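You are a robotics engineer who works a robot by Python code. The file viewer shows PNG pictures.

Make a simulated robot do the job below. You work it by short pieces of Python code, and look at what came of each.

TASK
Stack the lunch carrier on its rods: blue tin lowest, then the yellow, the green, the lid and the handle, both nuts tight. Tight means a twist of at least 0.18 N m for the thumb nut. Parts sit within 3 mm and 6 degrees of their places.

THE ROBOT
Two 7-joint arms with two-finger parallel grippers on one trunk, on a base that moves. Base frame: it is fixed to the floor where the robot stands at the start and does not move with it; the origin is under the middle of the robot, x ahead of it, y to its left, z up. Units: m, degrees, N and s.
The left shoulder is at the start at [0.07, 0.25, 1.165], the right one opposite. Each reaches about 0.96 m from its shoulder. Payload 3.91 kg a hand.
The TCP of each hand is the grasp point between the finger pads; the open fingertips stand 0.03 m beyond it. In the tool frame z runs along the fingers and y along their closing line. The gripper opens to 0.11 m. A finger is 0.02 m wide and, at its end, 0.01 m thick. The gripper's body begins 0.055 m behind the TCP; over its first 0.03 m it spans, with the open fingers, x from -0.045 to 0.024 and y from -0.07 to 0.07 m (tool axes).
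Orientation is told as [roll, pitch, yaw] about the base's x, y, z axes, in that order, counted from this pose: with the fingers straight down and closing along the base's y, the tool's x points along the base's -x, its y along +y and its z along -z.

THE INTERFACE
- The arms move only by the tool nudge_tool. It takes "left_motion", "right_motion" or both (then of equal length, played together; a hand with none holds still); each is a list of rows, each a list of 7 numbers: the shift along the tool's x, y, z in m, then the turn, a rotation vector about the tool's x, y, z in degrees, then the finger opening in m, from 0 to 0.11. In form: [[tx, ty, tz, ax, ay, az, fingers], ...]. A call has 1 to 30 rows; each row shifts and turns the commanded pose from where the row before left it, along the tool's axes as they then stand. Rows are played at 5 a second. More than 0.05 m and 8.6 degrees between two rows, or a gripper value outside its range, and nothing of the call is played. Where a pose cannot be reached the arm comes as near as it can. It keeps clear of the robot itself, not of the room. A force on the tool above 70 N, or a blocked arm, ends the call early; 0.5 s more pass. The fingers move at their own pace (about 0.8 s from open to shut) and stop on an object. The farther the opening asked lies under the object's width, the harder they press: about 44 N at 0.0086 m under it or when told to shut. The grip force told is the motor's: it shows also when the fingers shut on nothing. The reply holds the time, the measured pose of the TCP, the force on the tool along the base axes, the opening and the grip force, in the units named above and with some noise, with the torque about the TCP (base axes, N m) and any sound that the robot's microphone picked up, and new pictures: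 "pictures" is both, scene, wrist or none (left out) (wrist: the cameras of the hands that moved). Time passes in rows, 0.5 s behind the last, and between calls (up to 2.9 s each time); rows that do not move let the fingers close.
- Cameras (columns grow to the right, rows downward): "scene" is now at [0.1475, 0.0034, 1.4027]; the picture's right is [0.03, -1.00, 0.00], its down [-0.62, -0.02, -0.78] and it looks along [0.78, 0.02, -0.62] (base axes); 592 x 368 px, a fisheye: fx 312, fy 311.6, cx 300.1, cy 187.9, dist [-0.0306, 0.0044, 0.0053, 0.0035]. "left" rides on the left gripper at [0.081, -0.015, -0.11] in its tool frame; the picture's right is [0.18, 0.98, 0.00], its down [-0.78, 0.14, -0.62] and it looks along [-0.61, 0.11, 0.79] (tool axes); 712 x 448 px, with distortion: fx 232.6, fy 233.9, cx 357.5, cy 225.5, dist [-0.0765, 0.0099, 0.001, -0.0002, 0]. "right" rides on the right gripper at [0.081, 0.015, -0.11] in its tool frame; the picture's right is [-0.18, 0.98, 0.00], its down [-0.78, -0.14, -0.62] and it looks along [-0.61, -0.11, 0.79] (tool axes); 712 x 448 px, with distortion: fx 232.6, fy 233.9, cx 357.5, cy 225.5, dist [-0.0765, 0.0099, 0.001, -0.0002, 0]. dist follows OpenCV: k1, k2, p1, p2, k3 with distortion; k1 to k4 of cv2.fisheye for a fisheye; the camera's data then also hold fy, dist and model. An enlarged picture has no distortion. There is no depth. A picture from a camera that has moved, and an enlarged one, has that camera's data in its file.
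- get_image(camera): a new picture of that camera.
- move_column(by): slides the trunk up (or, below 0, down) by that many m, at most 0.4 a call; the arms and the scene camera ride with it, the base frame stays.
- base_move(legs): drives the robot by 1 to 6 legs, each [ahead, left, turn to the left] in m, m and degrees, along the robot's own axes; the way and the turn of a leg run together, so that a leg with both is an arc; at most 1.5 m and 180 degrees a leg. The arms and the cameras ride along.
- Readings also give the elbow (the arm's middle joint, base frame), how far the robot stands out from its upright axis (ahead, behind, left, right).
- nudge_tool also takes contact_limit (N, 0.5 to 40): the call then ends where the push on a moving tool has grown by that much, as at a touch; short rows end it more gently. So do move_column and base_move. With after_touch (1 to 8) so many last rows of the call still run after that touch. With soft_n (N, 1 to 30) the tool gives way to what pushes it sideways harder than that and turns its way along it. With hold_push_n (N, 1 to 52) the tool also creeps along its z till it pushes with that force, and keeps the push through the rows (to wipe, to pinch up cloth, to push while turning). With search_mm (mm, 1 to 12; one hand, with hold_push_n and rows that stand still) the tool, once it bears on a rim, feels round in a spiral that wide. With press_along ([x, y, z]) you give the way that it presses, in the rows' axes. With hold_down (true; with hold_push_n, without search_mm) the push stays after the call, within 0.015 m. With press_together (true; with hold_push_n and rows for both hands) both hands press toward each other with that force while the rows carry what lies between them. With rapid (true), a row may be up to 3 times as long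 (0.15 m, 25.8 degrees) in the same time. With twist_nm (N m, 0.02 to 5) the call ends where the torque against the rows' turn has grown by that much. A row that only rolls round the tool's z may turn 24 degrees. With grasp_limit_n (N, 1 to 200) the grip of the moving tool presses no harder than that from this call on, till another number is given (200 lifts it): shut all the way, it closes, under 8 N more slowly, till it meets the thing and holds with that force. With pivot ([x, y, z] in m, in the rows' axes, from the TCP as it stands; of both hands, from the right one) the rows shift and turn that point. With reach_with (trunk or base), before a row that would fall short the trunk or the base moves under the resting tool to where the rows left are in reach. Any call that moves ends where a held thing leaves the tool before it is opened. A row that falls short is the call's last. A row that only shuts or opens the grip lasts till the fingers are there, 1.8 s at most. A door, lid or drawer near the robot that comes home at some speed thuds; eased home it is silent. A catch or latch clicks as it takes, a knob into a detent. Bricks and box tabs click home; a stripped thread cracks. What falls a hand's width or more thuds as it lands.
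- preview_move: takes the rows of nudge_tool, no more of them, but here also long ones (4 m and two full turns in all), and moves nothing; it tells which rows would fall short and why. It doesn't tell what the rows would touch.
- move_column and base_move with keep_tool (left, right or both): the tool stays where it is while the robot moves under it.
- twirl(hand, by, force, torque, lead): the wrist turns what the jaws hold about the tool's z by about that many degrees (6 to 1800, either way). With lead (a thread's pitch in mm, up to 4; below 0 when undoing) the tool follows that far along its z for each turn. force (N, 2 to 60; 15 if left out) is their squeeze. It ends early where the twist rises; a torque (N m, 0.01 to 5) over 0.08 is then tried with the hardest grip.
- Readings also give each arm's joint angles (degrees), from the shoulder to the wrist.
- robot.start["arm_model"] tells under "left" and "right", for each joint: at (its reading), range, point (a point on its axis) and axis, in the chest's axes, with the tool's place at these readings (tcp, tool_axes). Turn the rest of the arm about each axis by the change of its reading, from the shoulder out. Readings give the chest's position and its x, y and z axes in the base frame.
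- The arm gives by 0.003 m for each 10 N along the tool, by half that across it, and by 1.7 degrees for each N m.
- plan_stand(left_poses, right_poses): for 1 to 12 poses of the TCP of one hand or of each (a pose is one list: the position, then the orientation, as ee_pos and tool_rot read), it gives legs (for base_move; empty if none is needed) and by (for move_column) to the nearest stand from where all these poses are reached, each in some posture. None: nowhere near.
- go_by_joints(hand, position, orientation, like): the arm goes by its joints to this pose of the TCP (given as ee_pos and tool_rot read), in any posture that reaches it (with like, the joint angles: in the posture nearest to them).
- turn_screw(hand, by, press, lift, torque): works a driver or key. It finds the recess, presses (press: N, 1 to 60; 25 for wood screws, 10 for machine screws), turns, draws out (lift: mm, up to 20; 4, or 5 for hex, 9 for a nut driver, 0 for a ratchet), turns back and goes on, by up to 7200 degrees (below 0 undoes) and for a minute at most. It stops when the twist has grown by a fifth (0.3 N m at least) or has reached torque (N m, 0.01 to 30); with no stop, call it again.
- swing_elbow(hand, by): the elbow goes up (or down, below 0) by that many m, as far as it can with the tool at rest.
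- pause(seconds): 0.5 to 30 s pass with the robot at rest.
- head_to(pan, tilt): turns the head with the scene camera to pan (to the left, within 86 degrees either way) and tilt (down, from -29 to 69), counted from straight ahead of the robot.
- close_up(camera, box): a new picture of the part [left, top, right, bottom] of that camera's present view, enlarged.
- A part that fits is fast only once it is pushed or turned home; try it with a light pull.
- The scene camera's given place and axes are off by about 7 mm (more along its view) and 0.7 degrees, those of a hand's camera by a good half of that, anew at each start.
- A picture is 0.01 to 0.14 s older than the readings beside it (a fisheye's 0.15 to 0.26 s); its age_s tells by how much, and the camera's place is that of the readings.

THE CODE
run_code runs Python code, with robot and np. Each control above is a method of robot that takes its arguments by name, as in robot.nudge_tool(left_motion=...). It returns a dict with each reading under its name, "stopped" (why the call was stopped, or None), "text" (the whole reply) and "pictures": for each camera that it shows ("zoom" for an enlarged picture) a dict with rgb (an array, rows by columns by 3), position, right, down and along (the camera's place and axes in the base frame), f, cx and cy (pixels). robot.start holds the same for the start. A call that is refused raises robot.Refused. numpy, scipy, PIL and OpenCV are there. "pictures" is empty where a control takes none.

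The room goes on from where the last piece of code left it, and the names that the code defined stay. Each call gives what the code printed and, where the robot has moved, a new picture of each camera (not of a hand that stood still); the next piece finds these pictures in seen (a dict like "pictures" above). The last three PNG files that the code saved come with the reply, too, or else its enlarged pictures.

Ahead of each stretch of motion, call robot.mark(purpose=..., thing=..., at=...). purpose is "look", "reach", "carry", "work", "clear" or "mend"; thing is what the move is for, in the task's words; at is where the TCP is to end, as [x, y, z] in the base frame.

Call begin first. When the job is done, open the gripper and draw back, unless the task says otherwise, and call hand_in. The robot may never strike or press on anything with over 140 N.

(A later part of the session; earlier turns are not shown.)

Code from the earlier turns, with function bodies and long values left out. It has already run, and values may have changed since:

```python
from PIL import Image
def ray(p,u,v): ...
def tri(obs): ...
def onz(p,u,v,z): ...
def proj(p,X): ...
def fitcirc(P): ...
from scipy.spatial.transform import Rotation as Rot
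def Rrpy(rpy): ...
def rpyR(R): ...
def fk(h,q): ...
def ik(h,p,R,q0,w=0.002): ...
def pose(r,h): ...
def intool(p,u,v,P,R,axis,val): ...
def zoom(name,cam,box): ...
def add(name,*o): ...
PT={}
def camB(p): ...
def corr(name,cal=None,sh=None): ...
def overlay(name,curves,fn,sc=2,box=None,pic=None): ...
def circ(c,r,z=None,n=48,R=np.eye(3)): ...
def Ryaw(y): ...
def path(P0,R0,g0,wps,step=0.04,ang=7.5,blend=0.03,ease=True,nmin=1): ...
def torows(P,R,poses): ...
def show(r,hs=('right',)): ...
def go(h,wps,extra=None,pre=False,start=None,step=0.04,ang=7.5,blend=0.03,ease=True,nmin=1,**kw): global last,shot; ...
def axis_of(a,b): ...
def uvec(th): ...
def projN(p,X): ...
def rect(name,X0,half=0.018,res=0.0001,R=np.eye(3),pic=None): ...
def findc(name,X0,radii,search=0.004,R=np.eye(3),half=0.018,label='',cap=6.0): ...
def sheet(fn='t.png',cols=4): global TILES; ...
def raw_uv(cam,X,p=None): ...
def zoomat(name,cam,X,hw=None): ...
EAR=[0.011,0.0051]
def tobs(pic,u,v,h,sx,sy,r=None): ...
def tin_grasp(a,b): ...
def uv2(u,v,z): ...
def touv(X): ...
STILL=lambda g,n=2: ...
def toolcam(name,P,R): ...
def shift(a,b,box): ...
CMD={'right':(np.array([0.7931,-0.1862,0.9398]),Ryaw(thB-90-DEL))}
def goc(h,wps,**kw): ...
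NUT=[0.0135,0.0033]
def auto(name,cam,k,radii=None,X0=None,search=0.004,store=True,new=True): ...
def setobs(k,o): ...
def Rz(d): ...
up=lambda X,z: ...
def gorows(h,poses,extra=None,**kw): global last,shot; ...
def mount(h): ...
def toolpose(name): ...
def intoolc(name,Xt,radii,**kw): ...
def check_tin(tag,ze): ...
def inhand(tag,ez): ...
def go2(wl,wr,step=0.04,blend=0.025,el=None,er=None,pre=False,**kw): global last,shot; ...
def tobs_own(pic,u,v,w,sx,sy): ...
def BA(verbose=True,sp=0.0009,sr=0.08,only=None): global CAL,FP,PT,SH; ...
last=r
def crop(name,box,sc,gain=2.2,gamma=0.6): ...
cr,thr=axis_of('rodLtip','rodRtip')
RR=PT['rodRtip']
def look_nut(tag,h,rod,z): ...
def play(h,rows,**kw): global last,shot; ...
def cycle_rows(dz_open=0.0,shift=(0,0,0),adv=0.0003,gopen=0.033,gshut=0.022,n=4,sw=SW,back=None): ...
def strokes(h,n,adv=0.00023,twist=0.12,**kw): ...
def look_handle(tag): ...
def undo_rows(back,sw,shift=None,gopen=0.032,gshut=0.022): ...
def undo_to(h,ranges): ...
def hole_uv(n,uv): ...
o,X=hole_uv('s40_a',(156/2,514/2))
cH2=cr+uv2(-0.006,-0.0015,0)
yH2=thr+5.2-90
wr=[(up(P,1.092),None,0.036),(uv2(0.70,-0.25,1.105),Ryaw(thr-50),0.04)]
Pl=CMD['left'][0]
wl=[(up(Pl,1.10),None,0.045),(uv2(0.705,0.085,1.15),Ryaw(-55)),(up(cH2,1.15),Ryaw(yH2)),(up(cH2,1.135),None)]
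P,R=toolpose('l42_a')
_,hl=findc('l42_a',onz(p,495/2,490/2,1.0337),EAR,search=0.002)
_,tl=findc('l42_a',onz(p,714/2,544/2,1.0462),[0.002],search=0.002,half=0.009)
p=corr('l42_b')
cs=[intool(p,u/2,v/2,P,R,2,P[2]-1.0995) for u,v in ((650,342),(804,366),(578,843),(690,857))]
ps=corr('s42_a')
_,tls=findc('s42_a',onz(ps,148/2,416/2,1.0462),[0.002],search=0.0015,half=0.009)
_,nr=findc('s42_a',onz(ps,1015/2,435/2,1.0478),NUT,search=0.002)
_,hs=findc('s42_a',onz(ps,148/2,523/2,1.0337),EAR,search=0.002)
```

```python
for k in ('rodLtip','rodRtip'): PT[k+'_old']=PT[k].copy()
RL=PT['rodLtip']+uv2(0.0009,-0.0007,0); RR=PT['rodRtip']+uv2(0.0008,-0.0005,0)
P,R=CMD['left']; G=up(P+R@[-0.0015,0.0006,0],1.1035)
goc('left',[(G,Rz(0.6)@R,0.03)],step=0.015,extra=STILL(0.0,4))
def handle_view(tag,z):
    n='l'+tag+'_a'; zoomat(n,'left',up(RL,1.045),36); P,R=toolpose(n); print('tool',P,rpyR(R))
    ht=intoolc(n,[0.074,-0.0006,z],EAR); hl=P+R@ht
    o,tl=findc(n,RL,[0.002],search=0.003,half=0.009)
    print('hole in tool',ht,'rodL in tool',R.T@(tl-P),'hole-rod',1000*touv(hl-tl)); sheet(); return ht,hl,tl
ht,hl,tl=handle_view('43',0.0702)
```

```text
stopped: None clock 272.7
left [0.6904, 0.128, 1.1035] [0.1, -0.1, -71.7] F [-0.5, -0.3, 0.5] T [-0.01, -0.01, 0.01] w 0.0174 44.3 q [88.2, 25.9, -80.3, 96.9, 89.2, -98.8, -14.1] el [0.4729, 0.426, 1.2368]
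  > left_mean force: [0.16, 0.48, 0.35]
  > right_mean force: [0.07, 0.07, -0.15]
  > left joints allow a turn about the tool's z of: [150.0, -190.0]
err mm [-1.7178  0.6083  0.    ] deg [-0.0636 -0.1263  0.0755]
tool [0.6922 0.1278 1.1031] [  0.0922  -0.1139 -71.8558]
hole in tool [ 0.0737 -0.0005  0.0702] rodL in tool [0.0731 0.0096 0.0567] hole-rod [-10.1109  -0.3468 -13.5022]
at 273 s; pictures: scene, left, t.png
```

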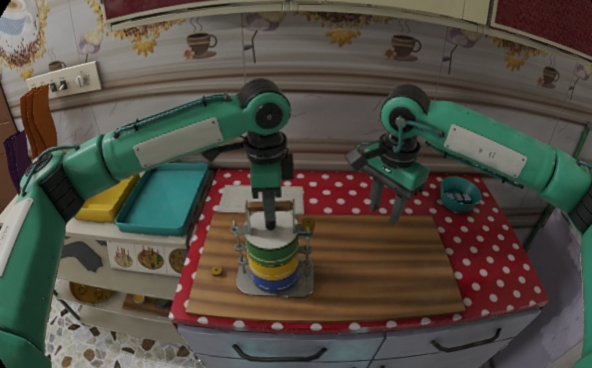

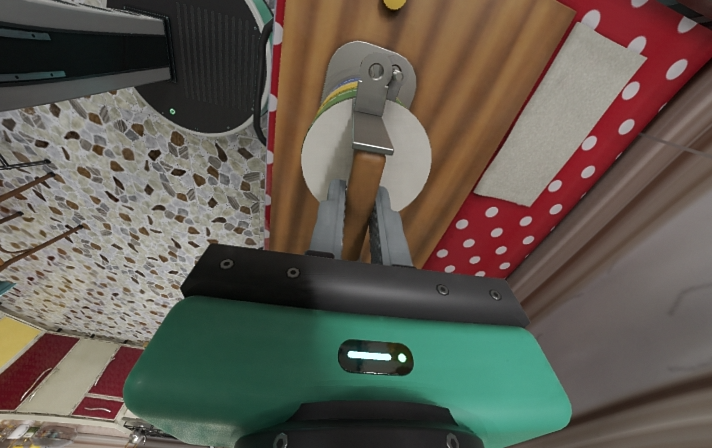

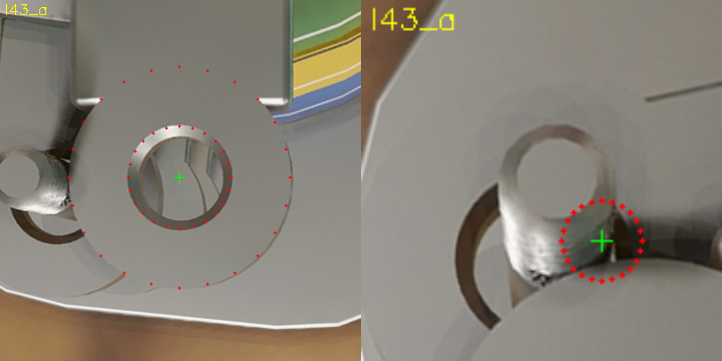

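```python
P0,R0_=CMD['left']; hx=0.0737
def hpose(theta,phi,s,extra=np.zeros(3)):
    q=np.array([hx-0.136,0,0.076]); Rt=Rot.from_euler('y',theta,degrees=True).as_matrix()
    R=R0_@Rt; P=P0+R0_@q-R@q+R0_@np.array([0.0015,-0.0009,0])*s
    Hr=P0+R0_@np.array([hx-0.148+0.0015*s,-0.0005-0.0009*s,0.073]); Z_=Rz(phi)
    return Hr+Z_@(P-Hr)+extra,Z_@R
TILT=9.4; PHI=-5.63
ps=[(*hpose(t,0,min(1,t/4)),0.0) for t in np.linspace(0,TILT,9)[1:]]+[(*hpose(TILT,0,1),0.0)]+[(*hpose(TILT,f,1),0.0) for f in np.linspace(0,PHI,5)[1:]]
gorows('left',ps,extra=STILL(0.0,2),contact_limit=9.0)
look_handle('44'); zoomat('l44_a','left',up(RL,1.05),36); Image.fromarray(crop('l44_a',[0,0,712,449],2,1.0,0.8)).save('b.png')
```

```text
stopped: None clock 275.9
left [0.6998, 0.1187, 1.1121] [-0.2, 9.3, -77.3] F [0.4, 0.2, -0.3] T [-0.01, 0.02, 0.0] w 0.0174 44.2 q [96.9, 20.5, -90.5, 92.2, 93.5, -100.4, -18.8] el [0.4938, 0.3926, 1.2873]
  > left_mean force: [-0.17, 0.05, -0.45]
  > right_mean force: [-0.09, 0.07, 0.05]
  > left joints allow a turn about the tool's z of: [150.0, -190.0]
err mm [-0.9315  1.2037 -0.5547] deg [-0.1408  0.1707  0.1379]
s44_a 5.77 times (592, 592, 3) 1800.4 459.5 16.7 [ 0.2837 -0.0336  1.4815]
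at 276 s; pictures: scene, left, a.png, b.png
```

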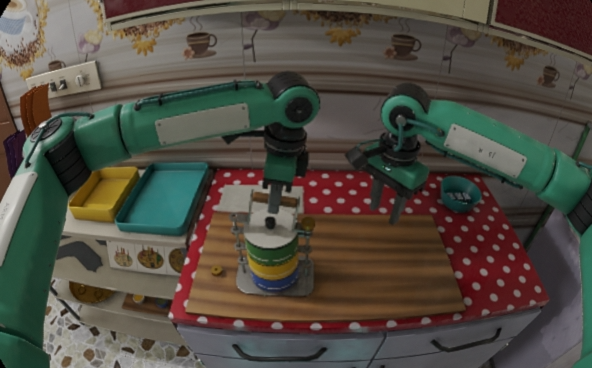

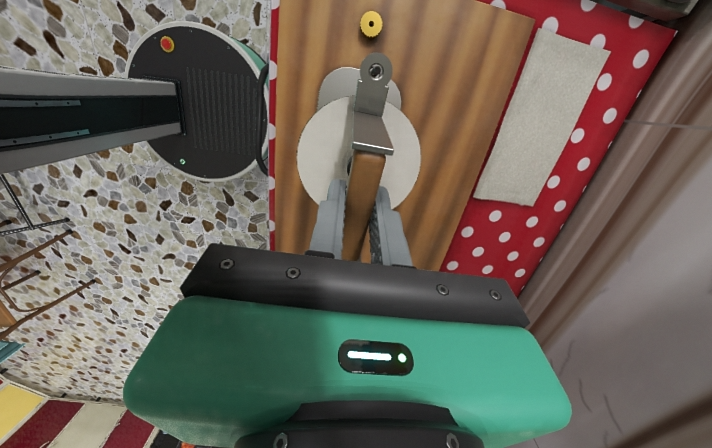

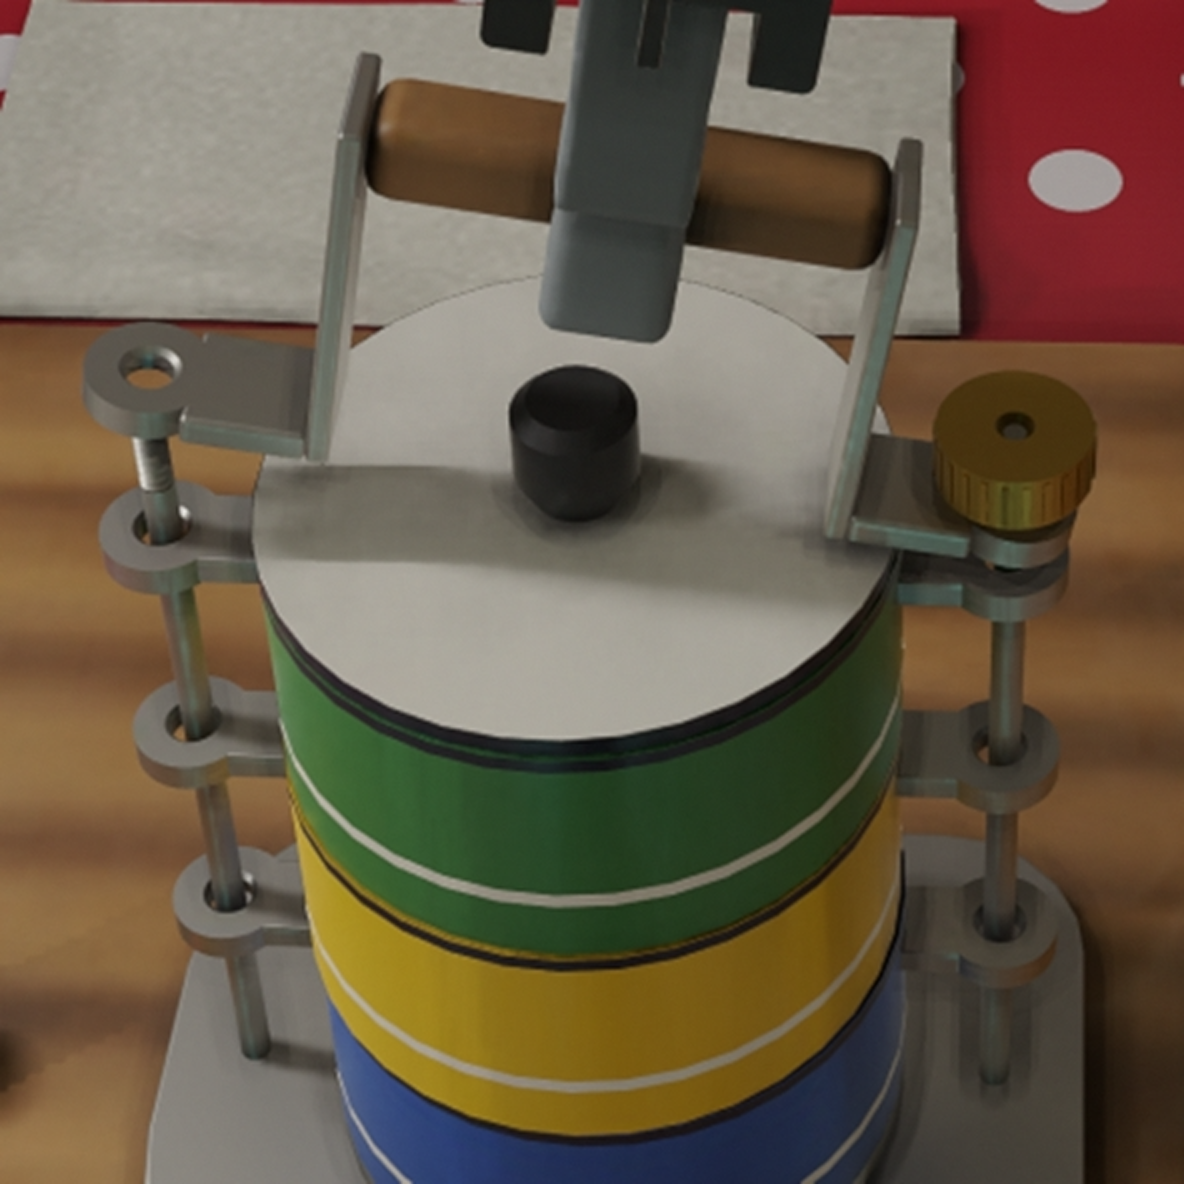

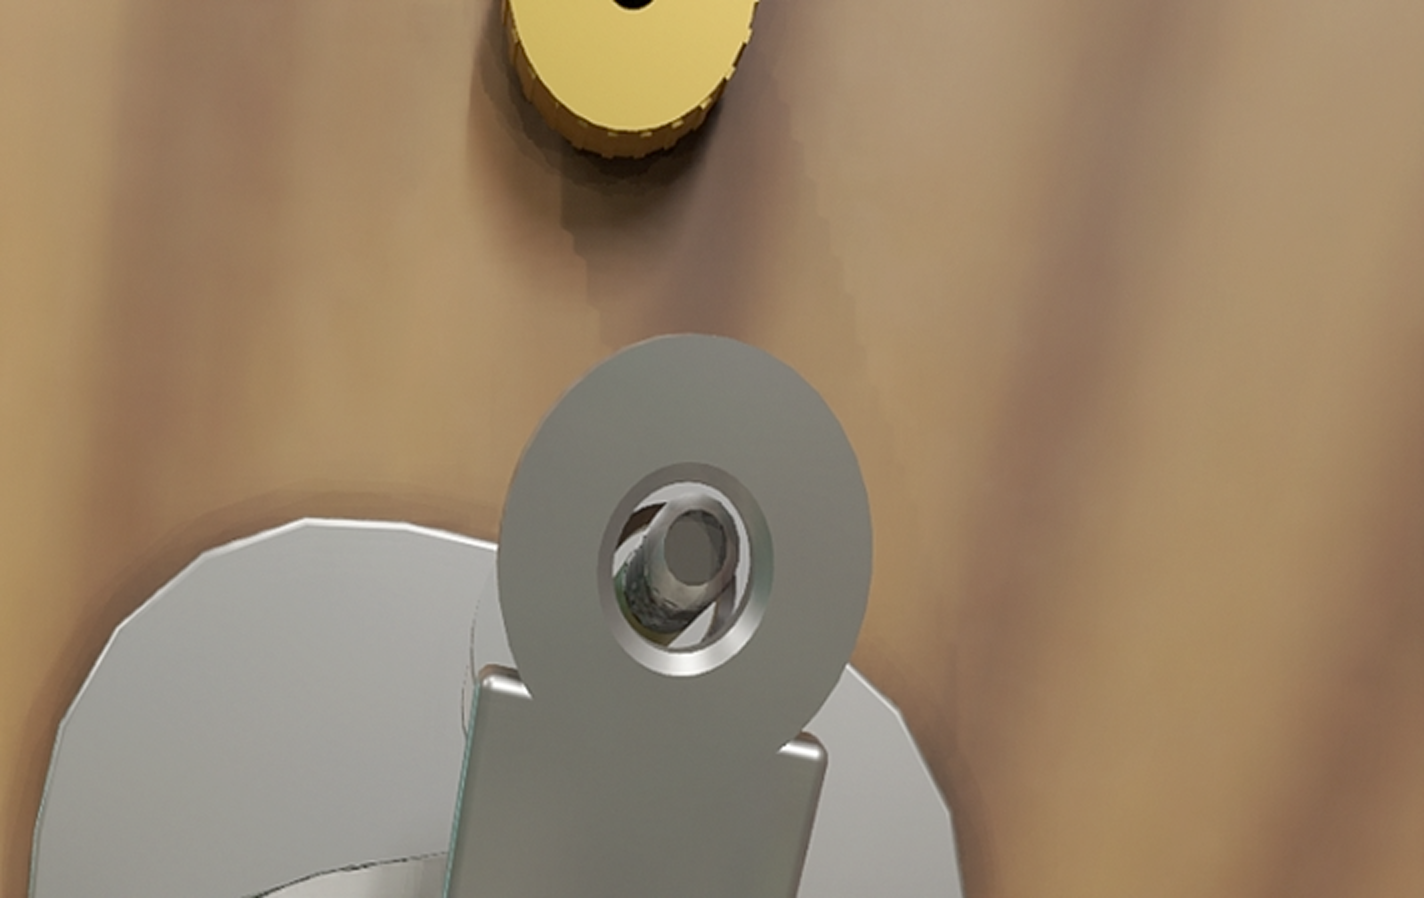

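```python
PHI2=PHI-0.33
ps=[(*hpose(TILT-0.2,PHI2,1),0.0)]+[(*hpose(t,PHI2,1),0.0) for t in np.r_[np.linspace(TILT-0.7,6.5,6),np.linspace(5.5,0,7)]]
gorows('left',ps,extra=STILL(0.0,2),contact_limit=6.0)
look_handle('45'); zoomat('l45_a','left',up(RL,1.04),36); Image.fromarray(crop('l45_a',[0,0,712,449],1,1.0,0.8)).save('b.png')
```

```text
stopped: None clock 279.3
left [0.6986, 0.1317, 1.1033] [0.0, -0.2, -77.8] F [-0.8, -0.3, -1.2] T [0.04, 0.02, -0.03] w 0.0174 44.1 q [94.1, 26.3, -88.0, 95.6, 93.8, -93.2, -21.4] el [0.4726, 0.429, 1.2715]
  > left_mean force: [0.23, -0.23, -1.34]
  > right_mean force: [-0.13, 0.26, 0.21]
  > left joints allow a turn about the tool's z of: [150.0, -190.0]
err mm [ 0.339   1.1839 -0.2   ] deg [-0.1955 -0.0424 -0.0646]
s45_a 5.77 times (592, 592, 3) 1800.4 459.5 16.7 [ 0.2836 -0.0335  1.4831]
at 279 s; pictures: scene, left, a.png, b.png
```

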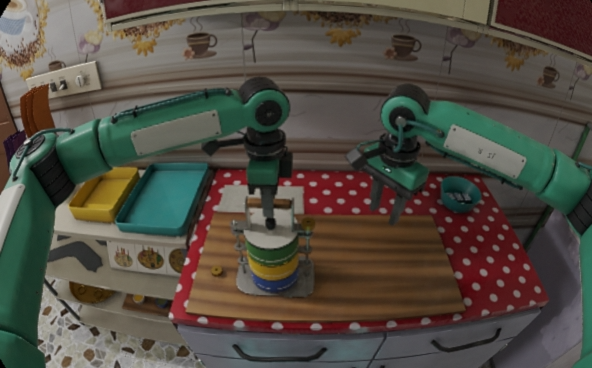

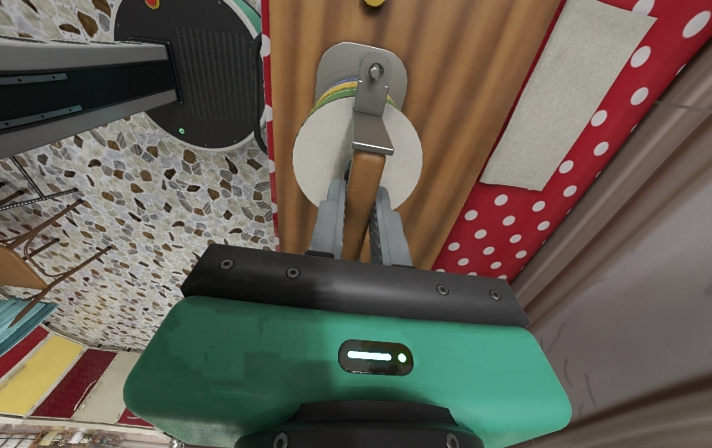

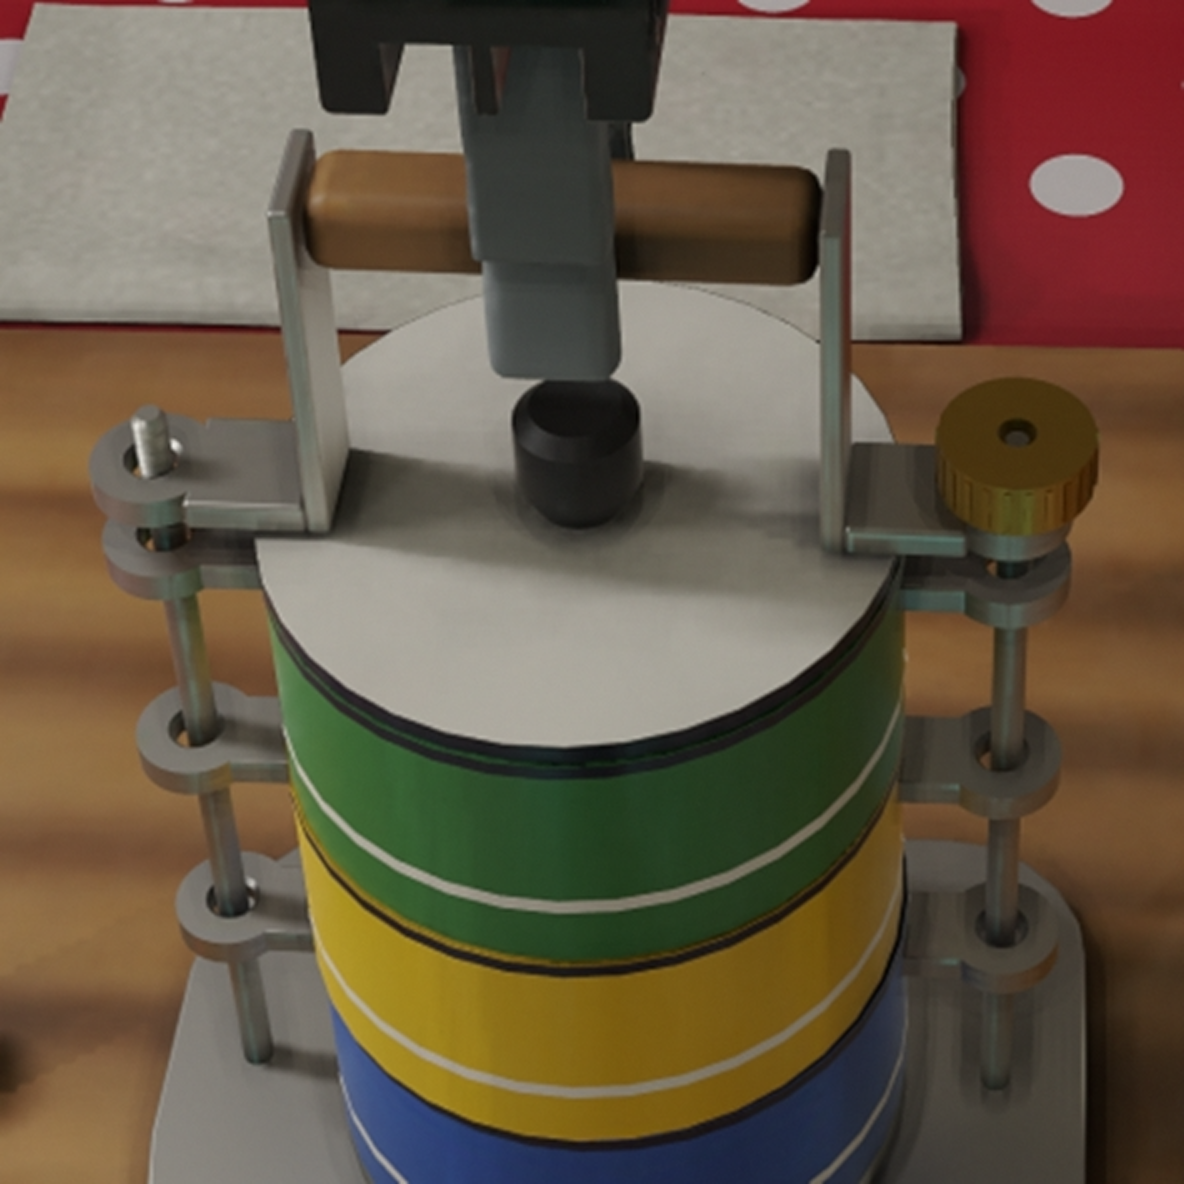

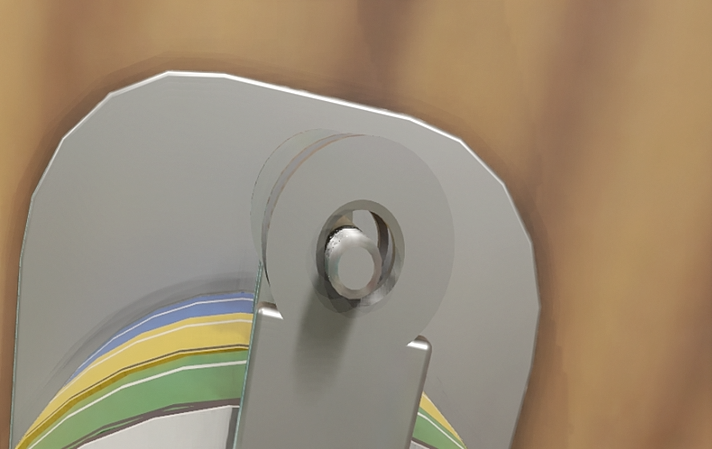

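```python
P,R=CMD['left']
robot.mark(purpose='clear',thing='handle',at=up(P,1.145).tolist())
gorows('left',[(P,R,0.04)]+path(P,R,0.04,[(up(P,1.145),None,0.045)],step=0.03))
R1=Ryaw(thr-45); G1=up(PT['nut1']+R1@[-0.0008,0.0002,0],0.8957)
robot.mark(purpose='reach',thing='thumb nut',at=G1.tolist())
goc('left',[(uv2(0.706,0.10,1.145),Ryaw(thr-60)),(up(G1,1.10),R1),(up(G1,0.93),None),(G1,None,0.04)],step=0.033,blend=0.02,extra=STILL(0.04,1)+STILL(0.0,3))
zoomat('l47_n','left',PT['nut1'],40); P,R=toolpose('l47_n'); print(P,rpyR(R))
for dz in (-0.001,0,0.001): print(intoolc('l47_n',[0,0,P[2]-PT['nut1'][2]+dz],NUT))
sheet(); look_handle('47')
```

```text
stopped: None clock 280.8
left [0.697, 0.1325, 1.1457] [-0.1, -0.2, -77.8] F [0.0, 0.6, -0.5] T [0.02, -0.03, -0.01] w 0.0442 0.0 q [96.9, 25.9, -85.6, 94.5, 96.8, -96.8, -21.6] el [0.4727, 0.4257, 1.2914]
  > left joints allow a turn about the tool's z of: [150.0, -220.0]
err mm [-1.261   1.9839  0.7   ] deg [-0.2166  0.0554 -0.0647]
stopped: None clock 285.5
left [0.6644, 0.2711, 0.8939] [-0.3, -0.2, -32.6] F [-1.5, 0.3, -0.5] T [-0.01, -0.02, 0.02] w 0.0253 44.4 q [78.2, 42.2, -97.0, 97.6, 79.1, -76.3, 11.5] el [0.3876, 0.5074, 1.1777]
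  > left_mean force: [0.1, -0.03, -0.07]
  > right_mean force: [0.07, 0.03, -0.07]
  > left joints allow a turn about the tool's z of: [180.0, -160.0]
err mm [ 1.3853  1.3592 -1.8   ] deg [-0.3605 -0.0069 -0.0251]
[0.6636 0.2711 0.8945] [ -0.1813  -0.0743 -32.7715]
[ 0.001  -0.0003  0.0179]
[ 0.0003 -0.0002  0.0189]
[-0.0002 -0.0001  0.0199]
s47_a 5.77 times (592, 592, 3) 1800.4 459.5 16.7 [ 0.2831 -0.0328  1.4807]
at 286 s; pictures: scene, left, t.png, a.png
```

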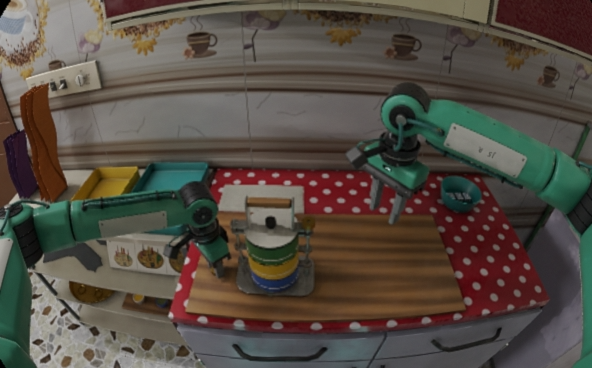

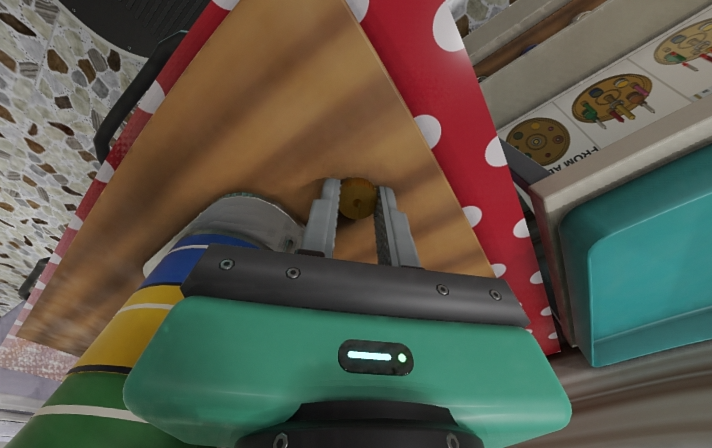

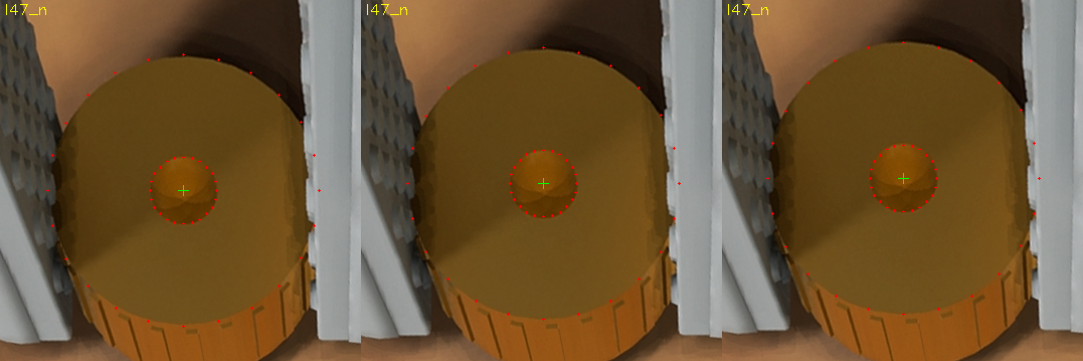

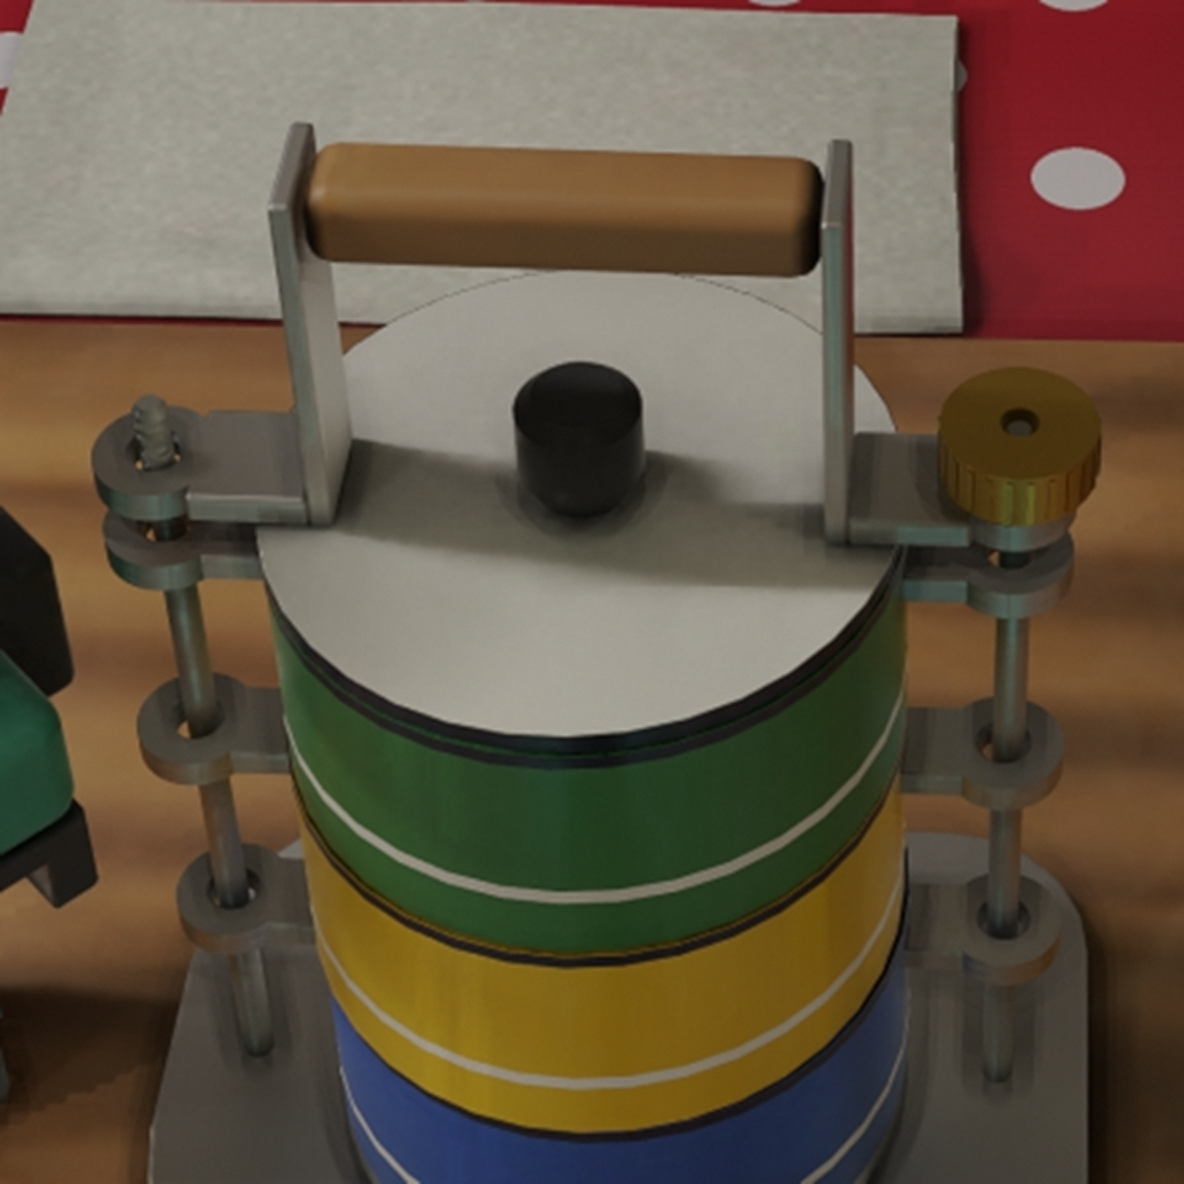

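```python
P,R=CMD['left']; RN=Ryaw(thr-52); HN1=up(RL,1.108)+[0,-0.0008,0]
robot.mark(purpose='carry',thing='thumb nut',at=up(HN1,1.072).tolist())
goc('left',[(up(P,1.0),None),(up(P,1.105),RN),(HN1+uv2(0,0.012,0.002),None),(HN1,None)],step=0.026,blend=0.015,extra=STILL(0.0,2))
zoomat('l48_n','left',up(RL,1.06),42); look_handle('48'); P,R=toolpose('l48_n'); print(P,rpyR(R))
nt=intoolc('l48_n',[0,0,0.0194],NUT); print('nut in tool',nt)
o,tl=findc('l48_n',RL,[0.002],search=0.002,half=0.009); print('rod in tool',R.T@(tl-P),'hand: nut-rod',1000*touv(P+R@nt-tl))
_,tls=findc('s48_a',RL,[0.002],search=0.0015,half=0.009); _,ns=findc('s48_a',up(RL,P[2]-0.0194),NUT,search=0.003); print('scene: nut-rod',1000*touv(ns-tls),'rod',1000*touv(tls-RL))
sheet(); Image.fromarray(crop('l48_n',[0,0,712,449],2,1.2,0.8)).save('b.png')
```

```text
stopped: None clock 288.6
left [0.6822, 0.2041, 1.1085] [-0.2, -0.3, -39.6] F [-0.3, 0.2, -0.3] T [-0.02, 0.03, -0.01] w 0.0253 43.7 q [95.7, 35.8, -89.0, 99.6, 95.2, -93.0, 11.2] el [0.4266, 0.4754, 1.2766]
  > left_mean force: [-0.02, 0.11, -0.57]
  > right_mean force: [0.25, -0.16, -0.19]
  > left joints allow a turn about the tool's z of: [180.0, -160.0]
err mm [0.487  1.6592 0.5   ] deg [-0.3453 -0.1037 -0.0251]
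s48_a 5.77 times (592, 592, 3) 1800.4 459.5 16.7 [ 0.2834 -0.0329  1.4811]
[0.6819 0.2033 1.1081] [ -0.2883  -0.2208 -39.7628]
nut in tool [ 0.     -0.0001  0.0194]
rod in tool [ 0.0004 -0.0005  0.0619] hand: nut-rod [ 0.5983  0.1543 42.4991]
scene: nut-rod [ 0.48    2.9681 42.4983] rod [-0.1949  0.045   0.    ]
at 289 s; pictures: scene, left, a.png, t.png, b.png
```

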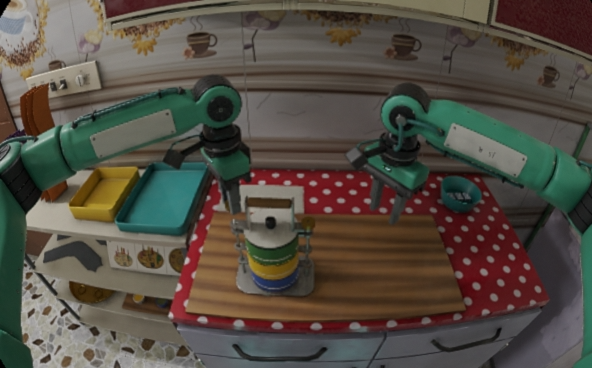

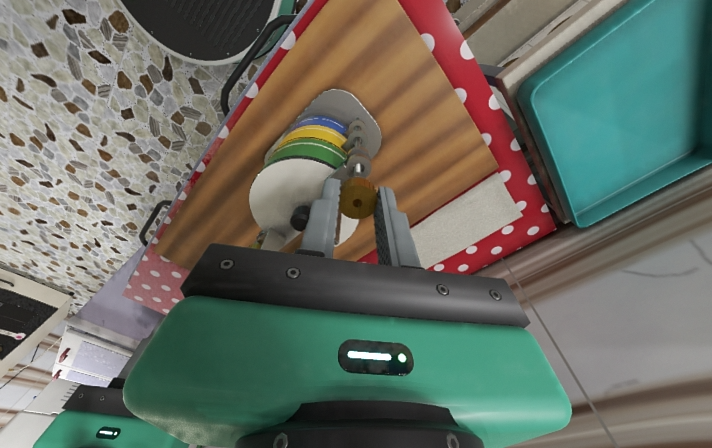

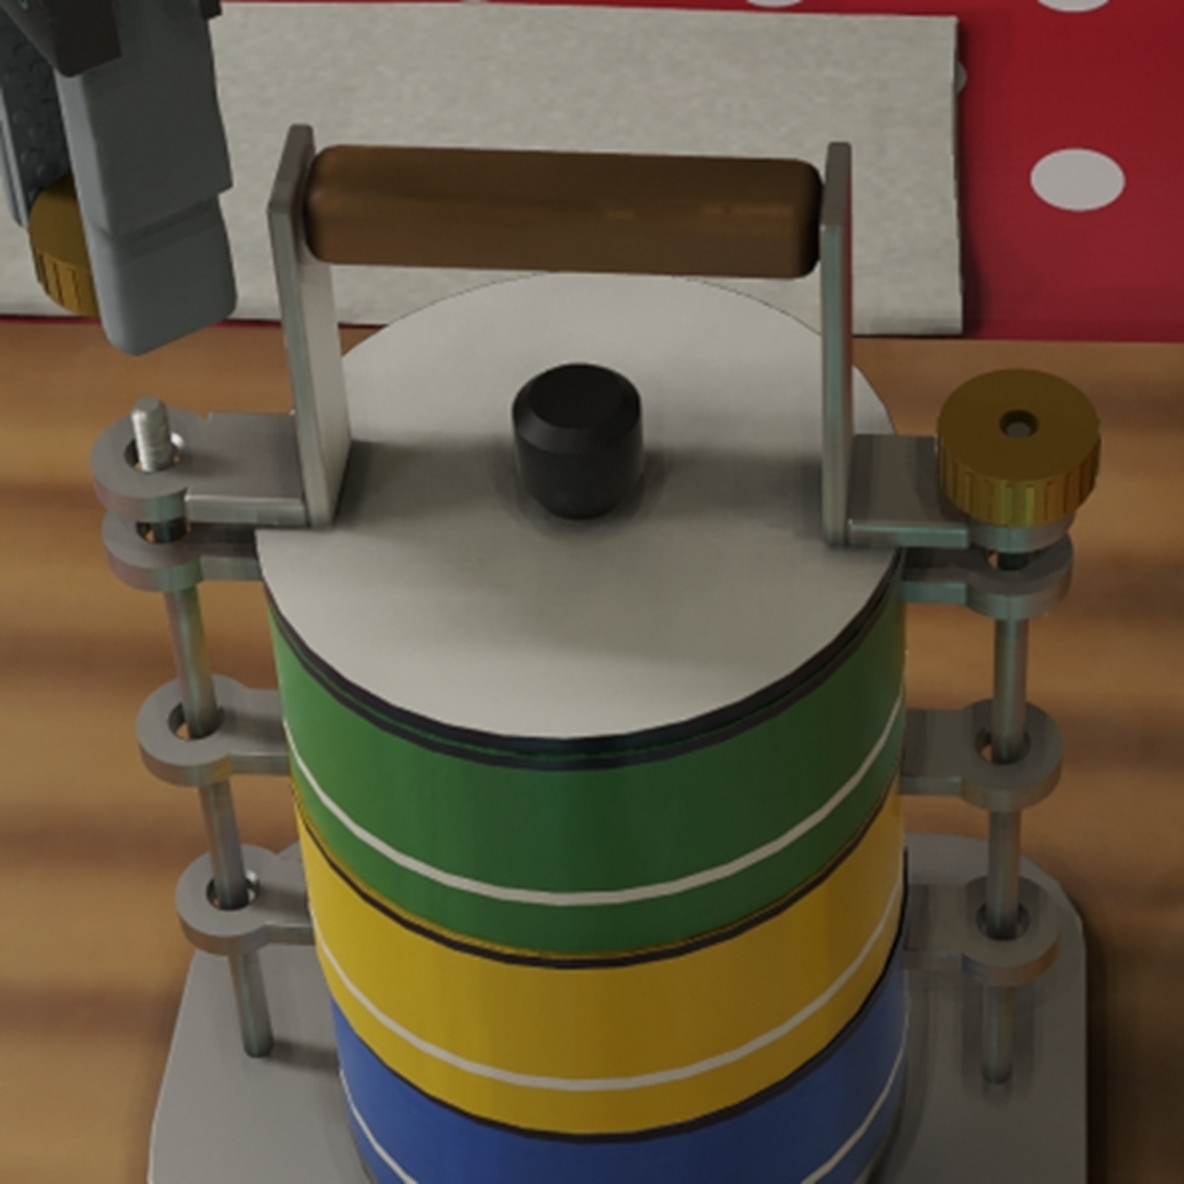

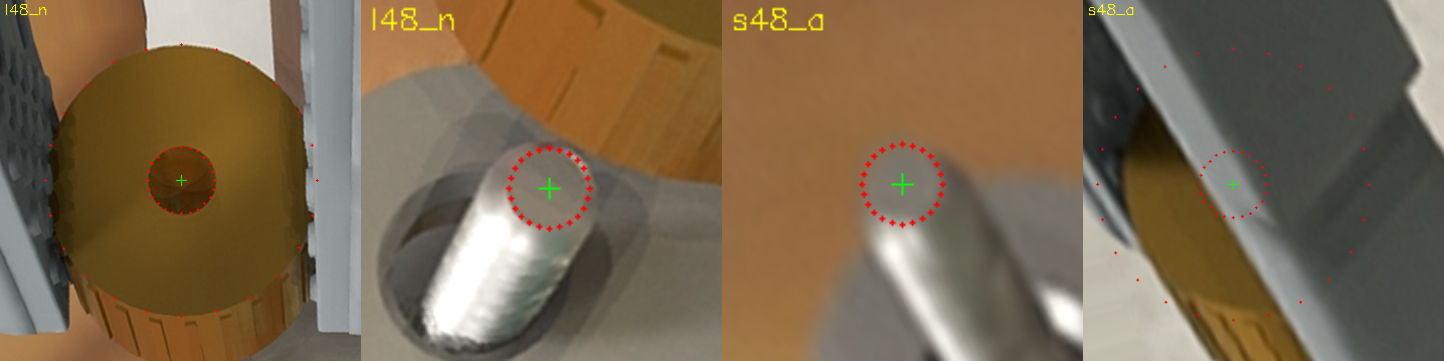

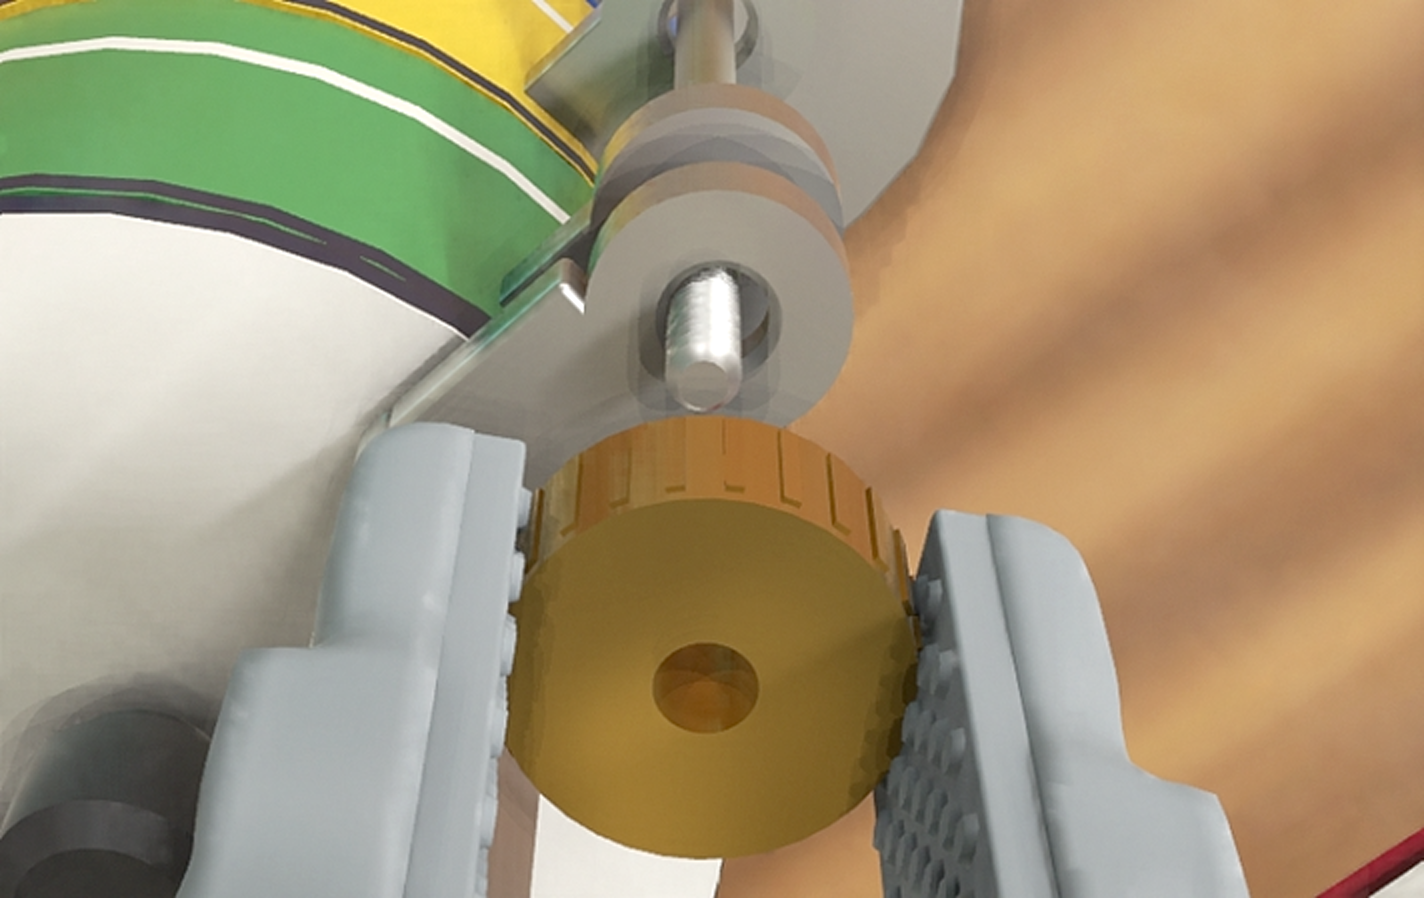

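```python
P,R=CMD['left']; TN=P+uv2(-0.00055,-0.0002,0)
ps=[(up(TN,z),R,0.0) for z in np.r_[1.106,1.102,1.097,1.092,1.087,1.084,np.arange(1.082,1.0655,-0.0012)]]
gorows('left',ps,contact_limit=3.0)
look_nut('49','left',RL,pose(last,'left')[0][2]-0.0194)
```

```text
stopped: stopped in row 18 (left hand): the force on the tool changed by as much as was asked; the commanded pose now lies on the row's line, as far along as the tool got clock 292.6
left [0.6819, 0.2036, 1.0702] [-0.2, -0.3, -39.7] F [-1.7, 0.2, -0.9] T [0.03, -0.05, -0.02] w 0.0253 43.9 q [92.4, 35.9, -90.2, 100.1, 92.0, -90.4, 11.3] el [0.429, 0.4761, 1.2589]
  > left joints allow a turn about the tool's z of: [180.0, -160.0]
  > stopped in row 18 (left hand): the force on the tool changed by as much as was asked; the commanded pose now lies on the row's line, as far along as the tool got
err mm [0.6779 1.4778 3.8   ] deg [-0.3454 -0.1034 -0.1251]
tool [0.6822 0.2034 1.0714] [ -0.1393  -0.2118 -39.7126]
hand: nut-rod [ 0.9069 -0.5173  4.5594] in tool [-0.5973 -0.0135 20.5664]
scene: nut-rod [-1.8811  2.0764  4.5594]
at 293 s; pictures: scene, left, t.png, a.png
```

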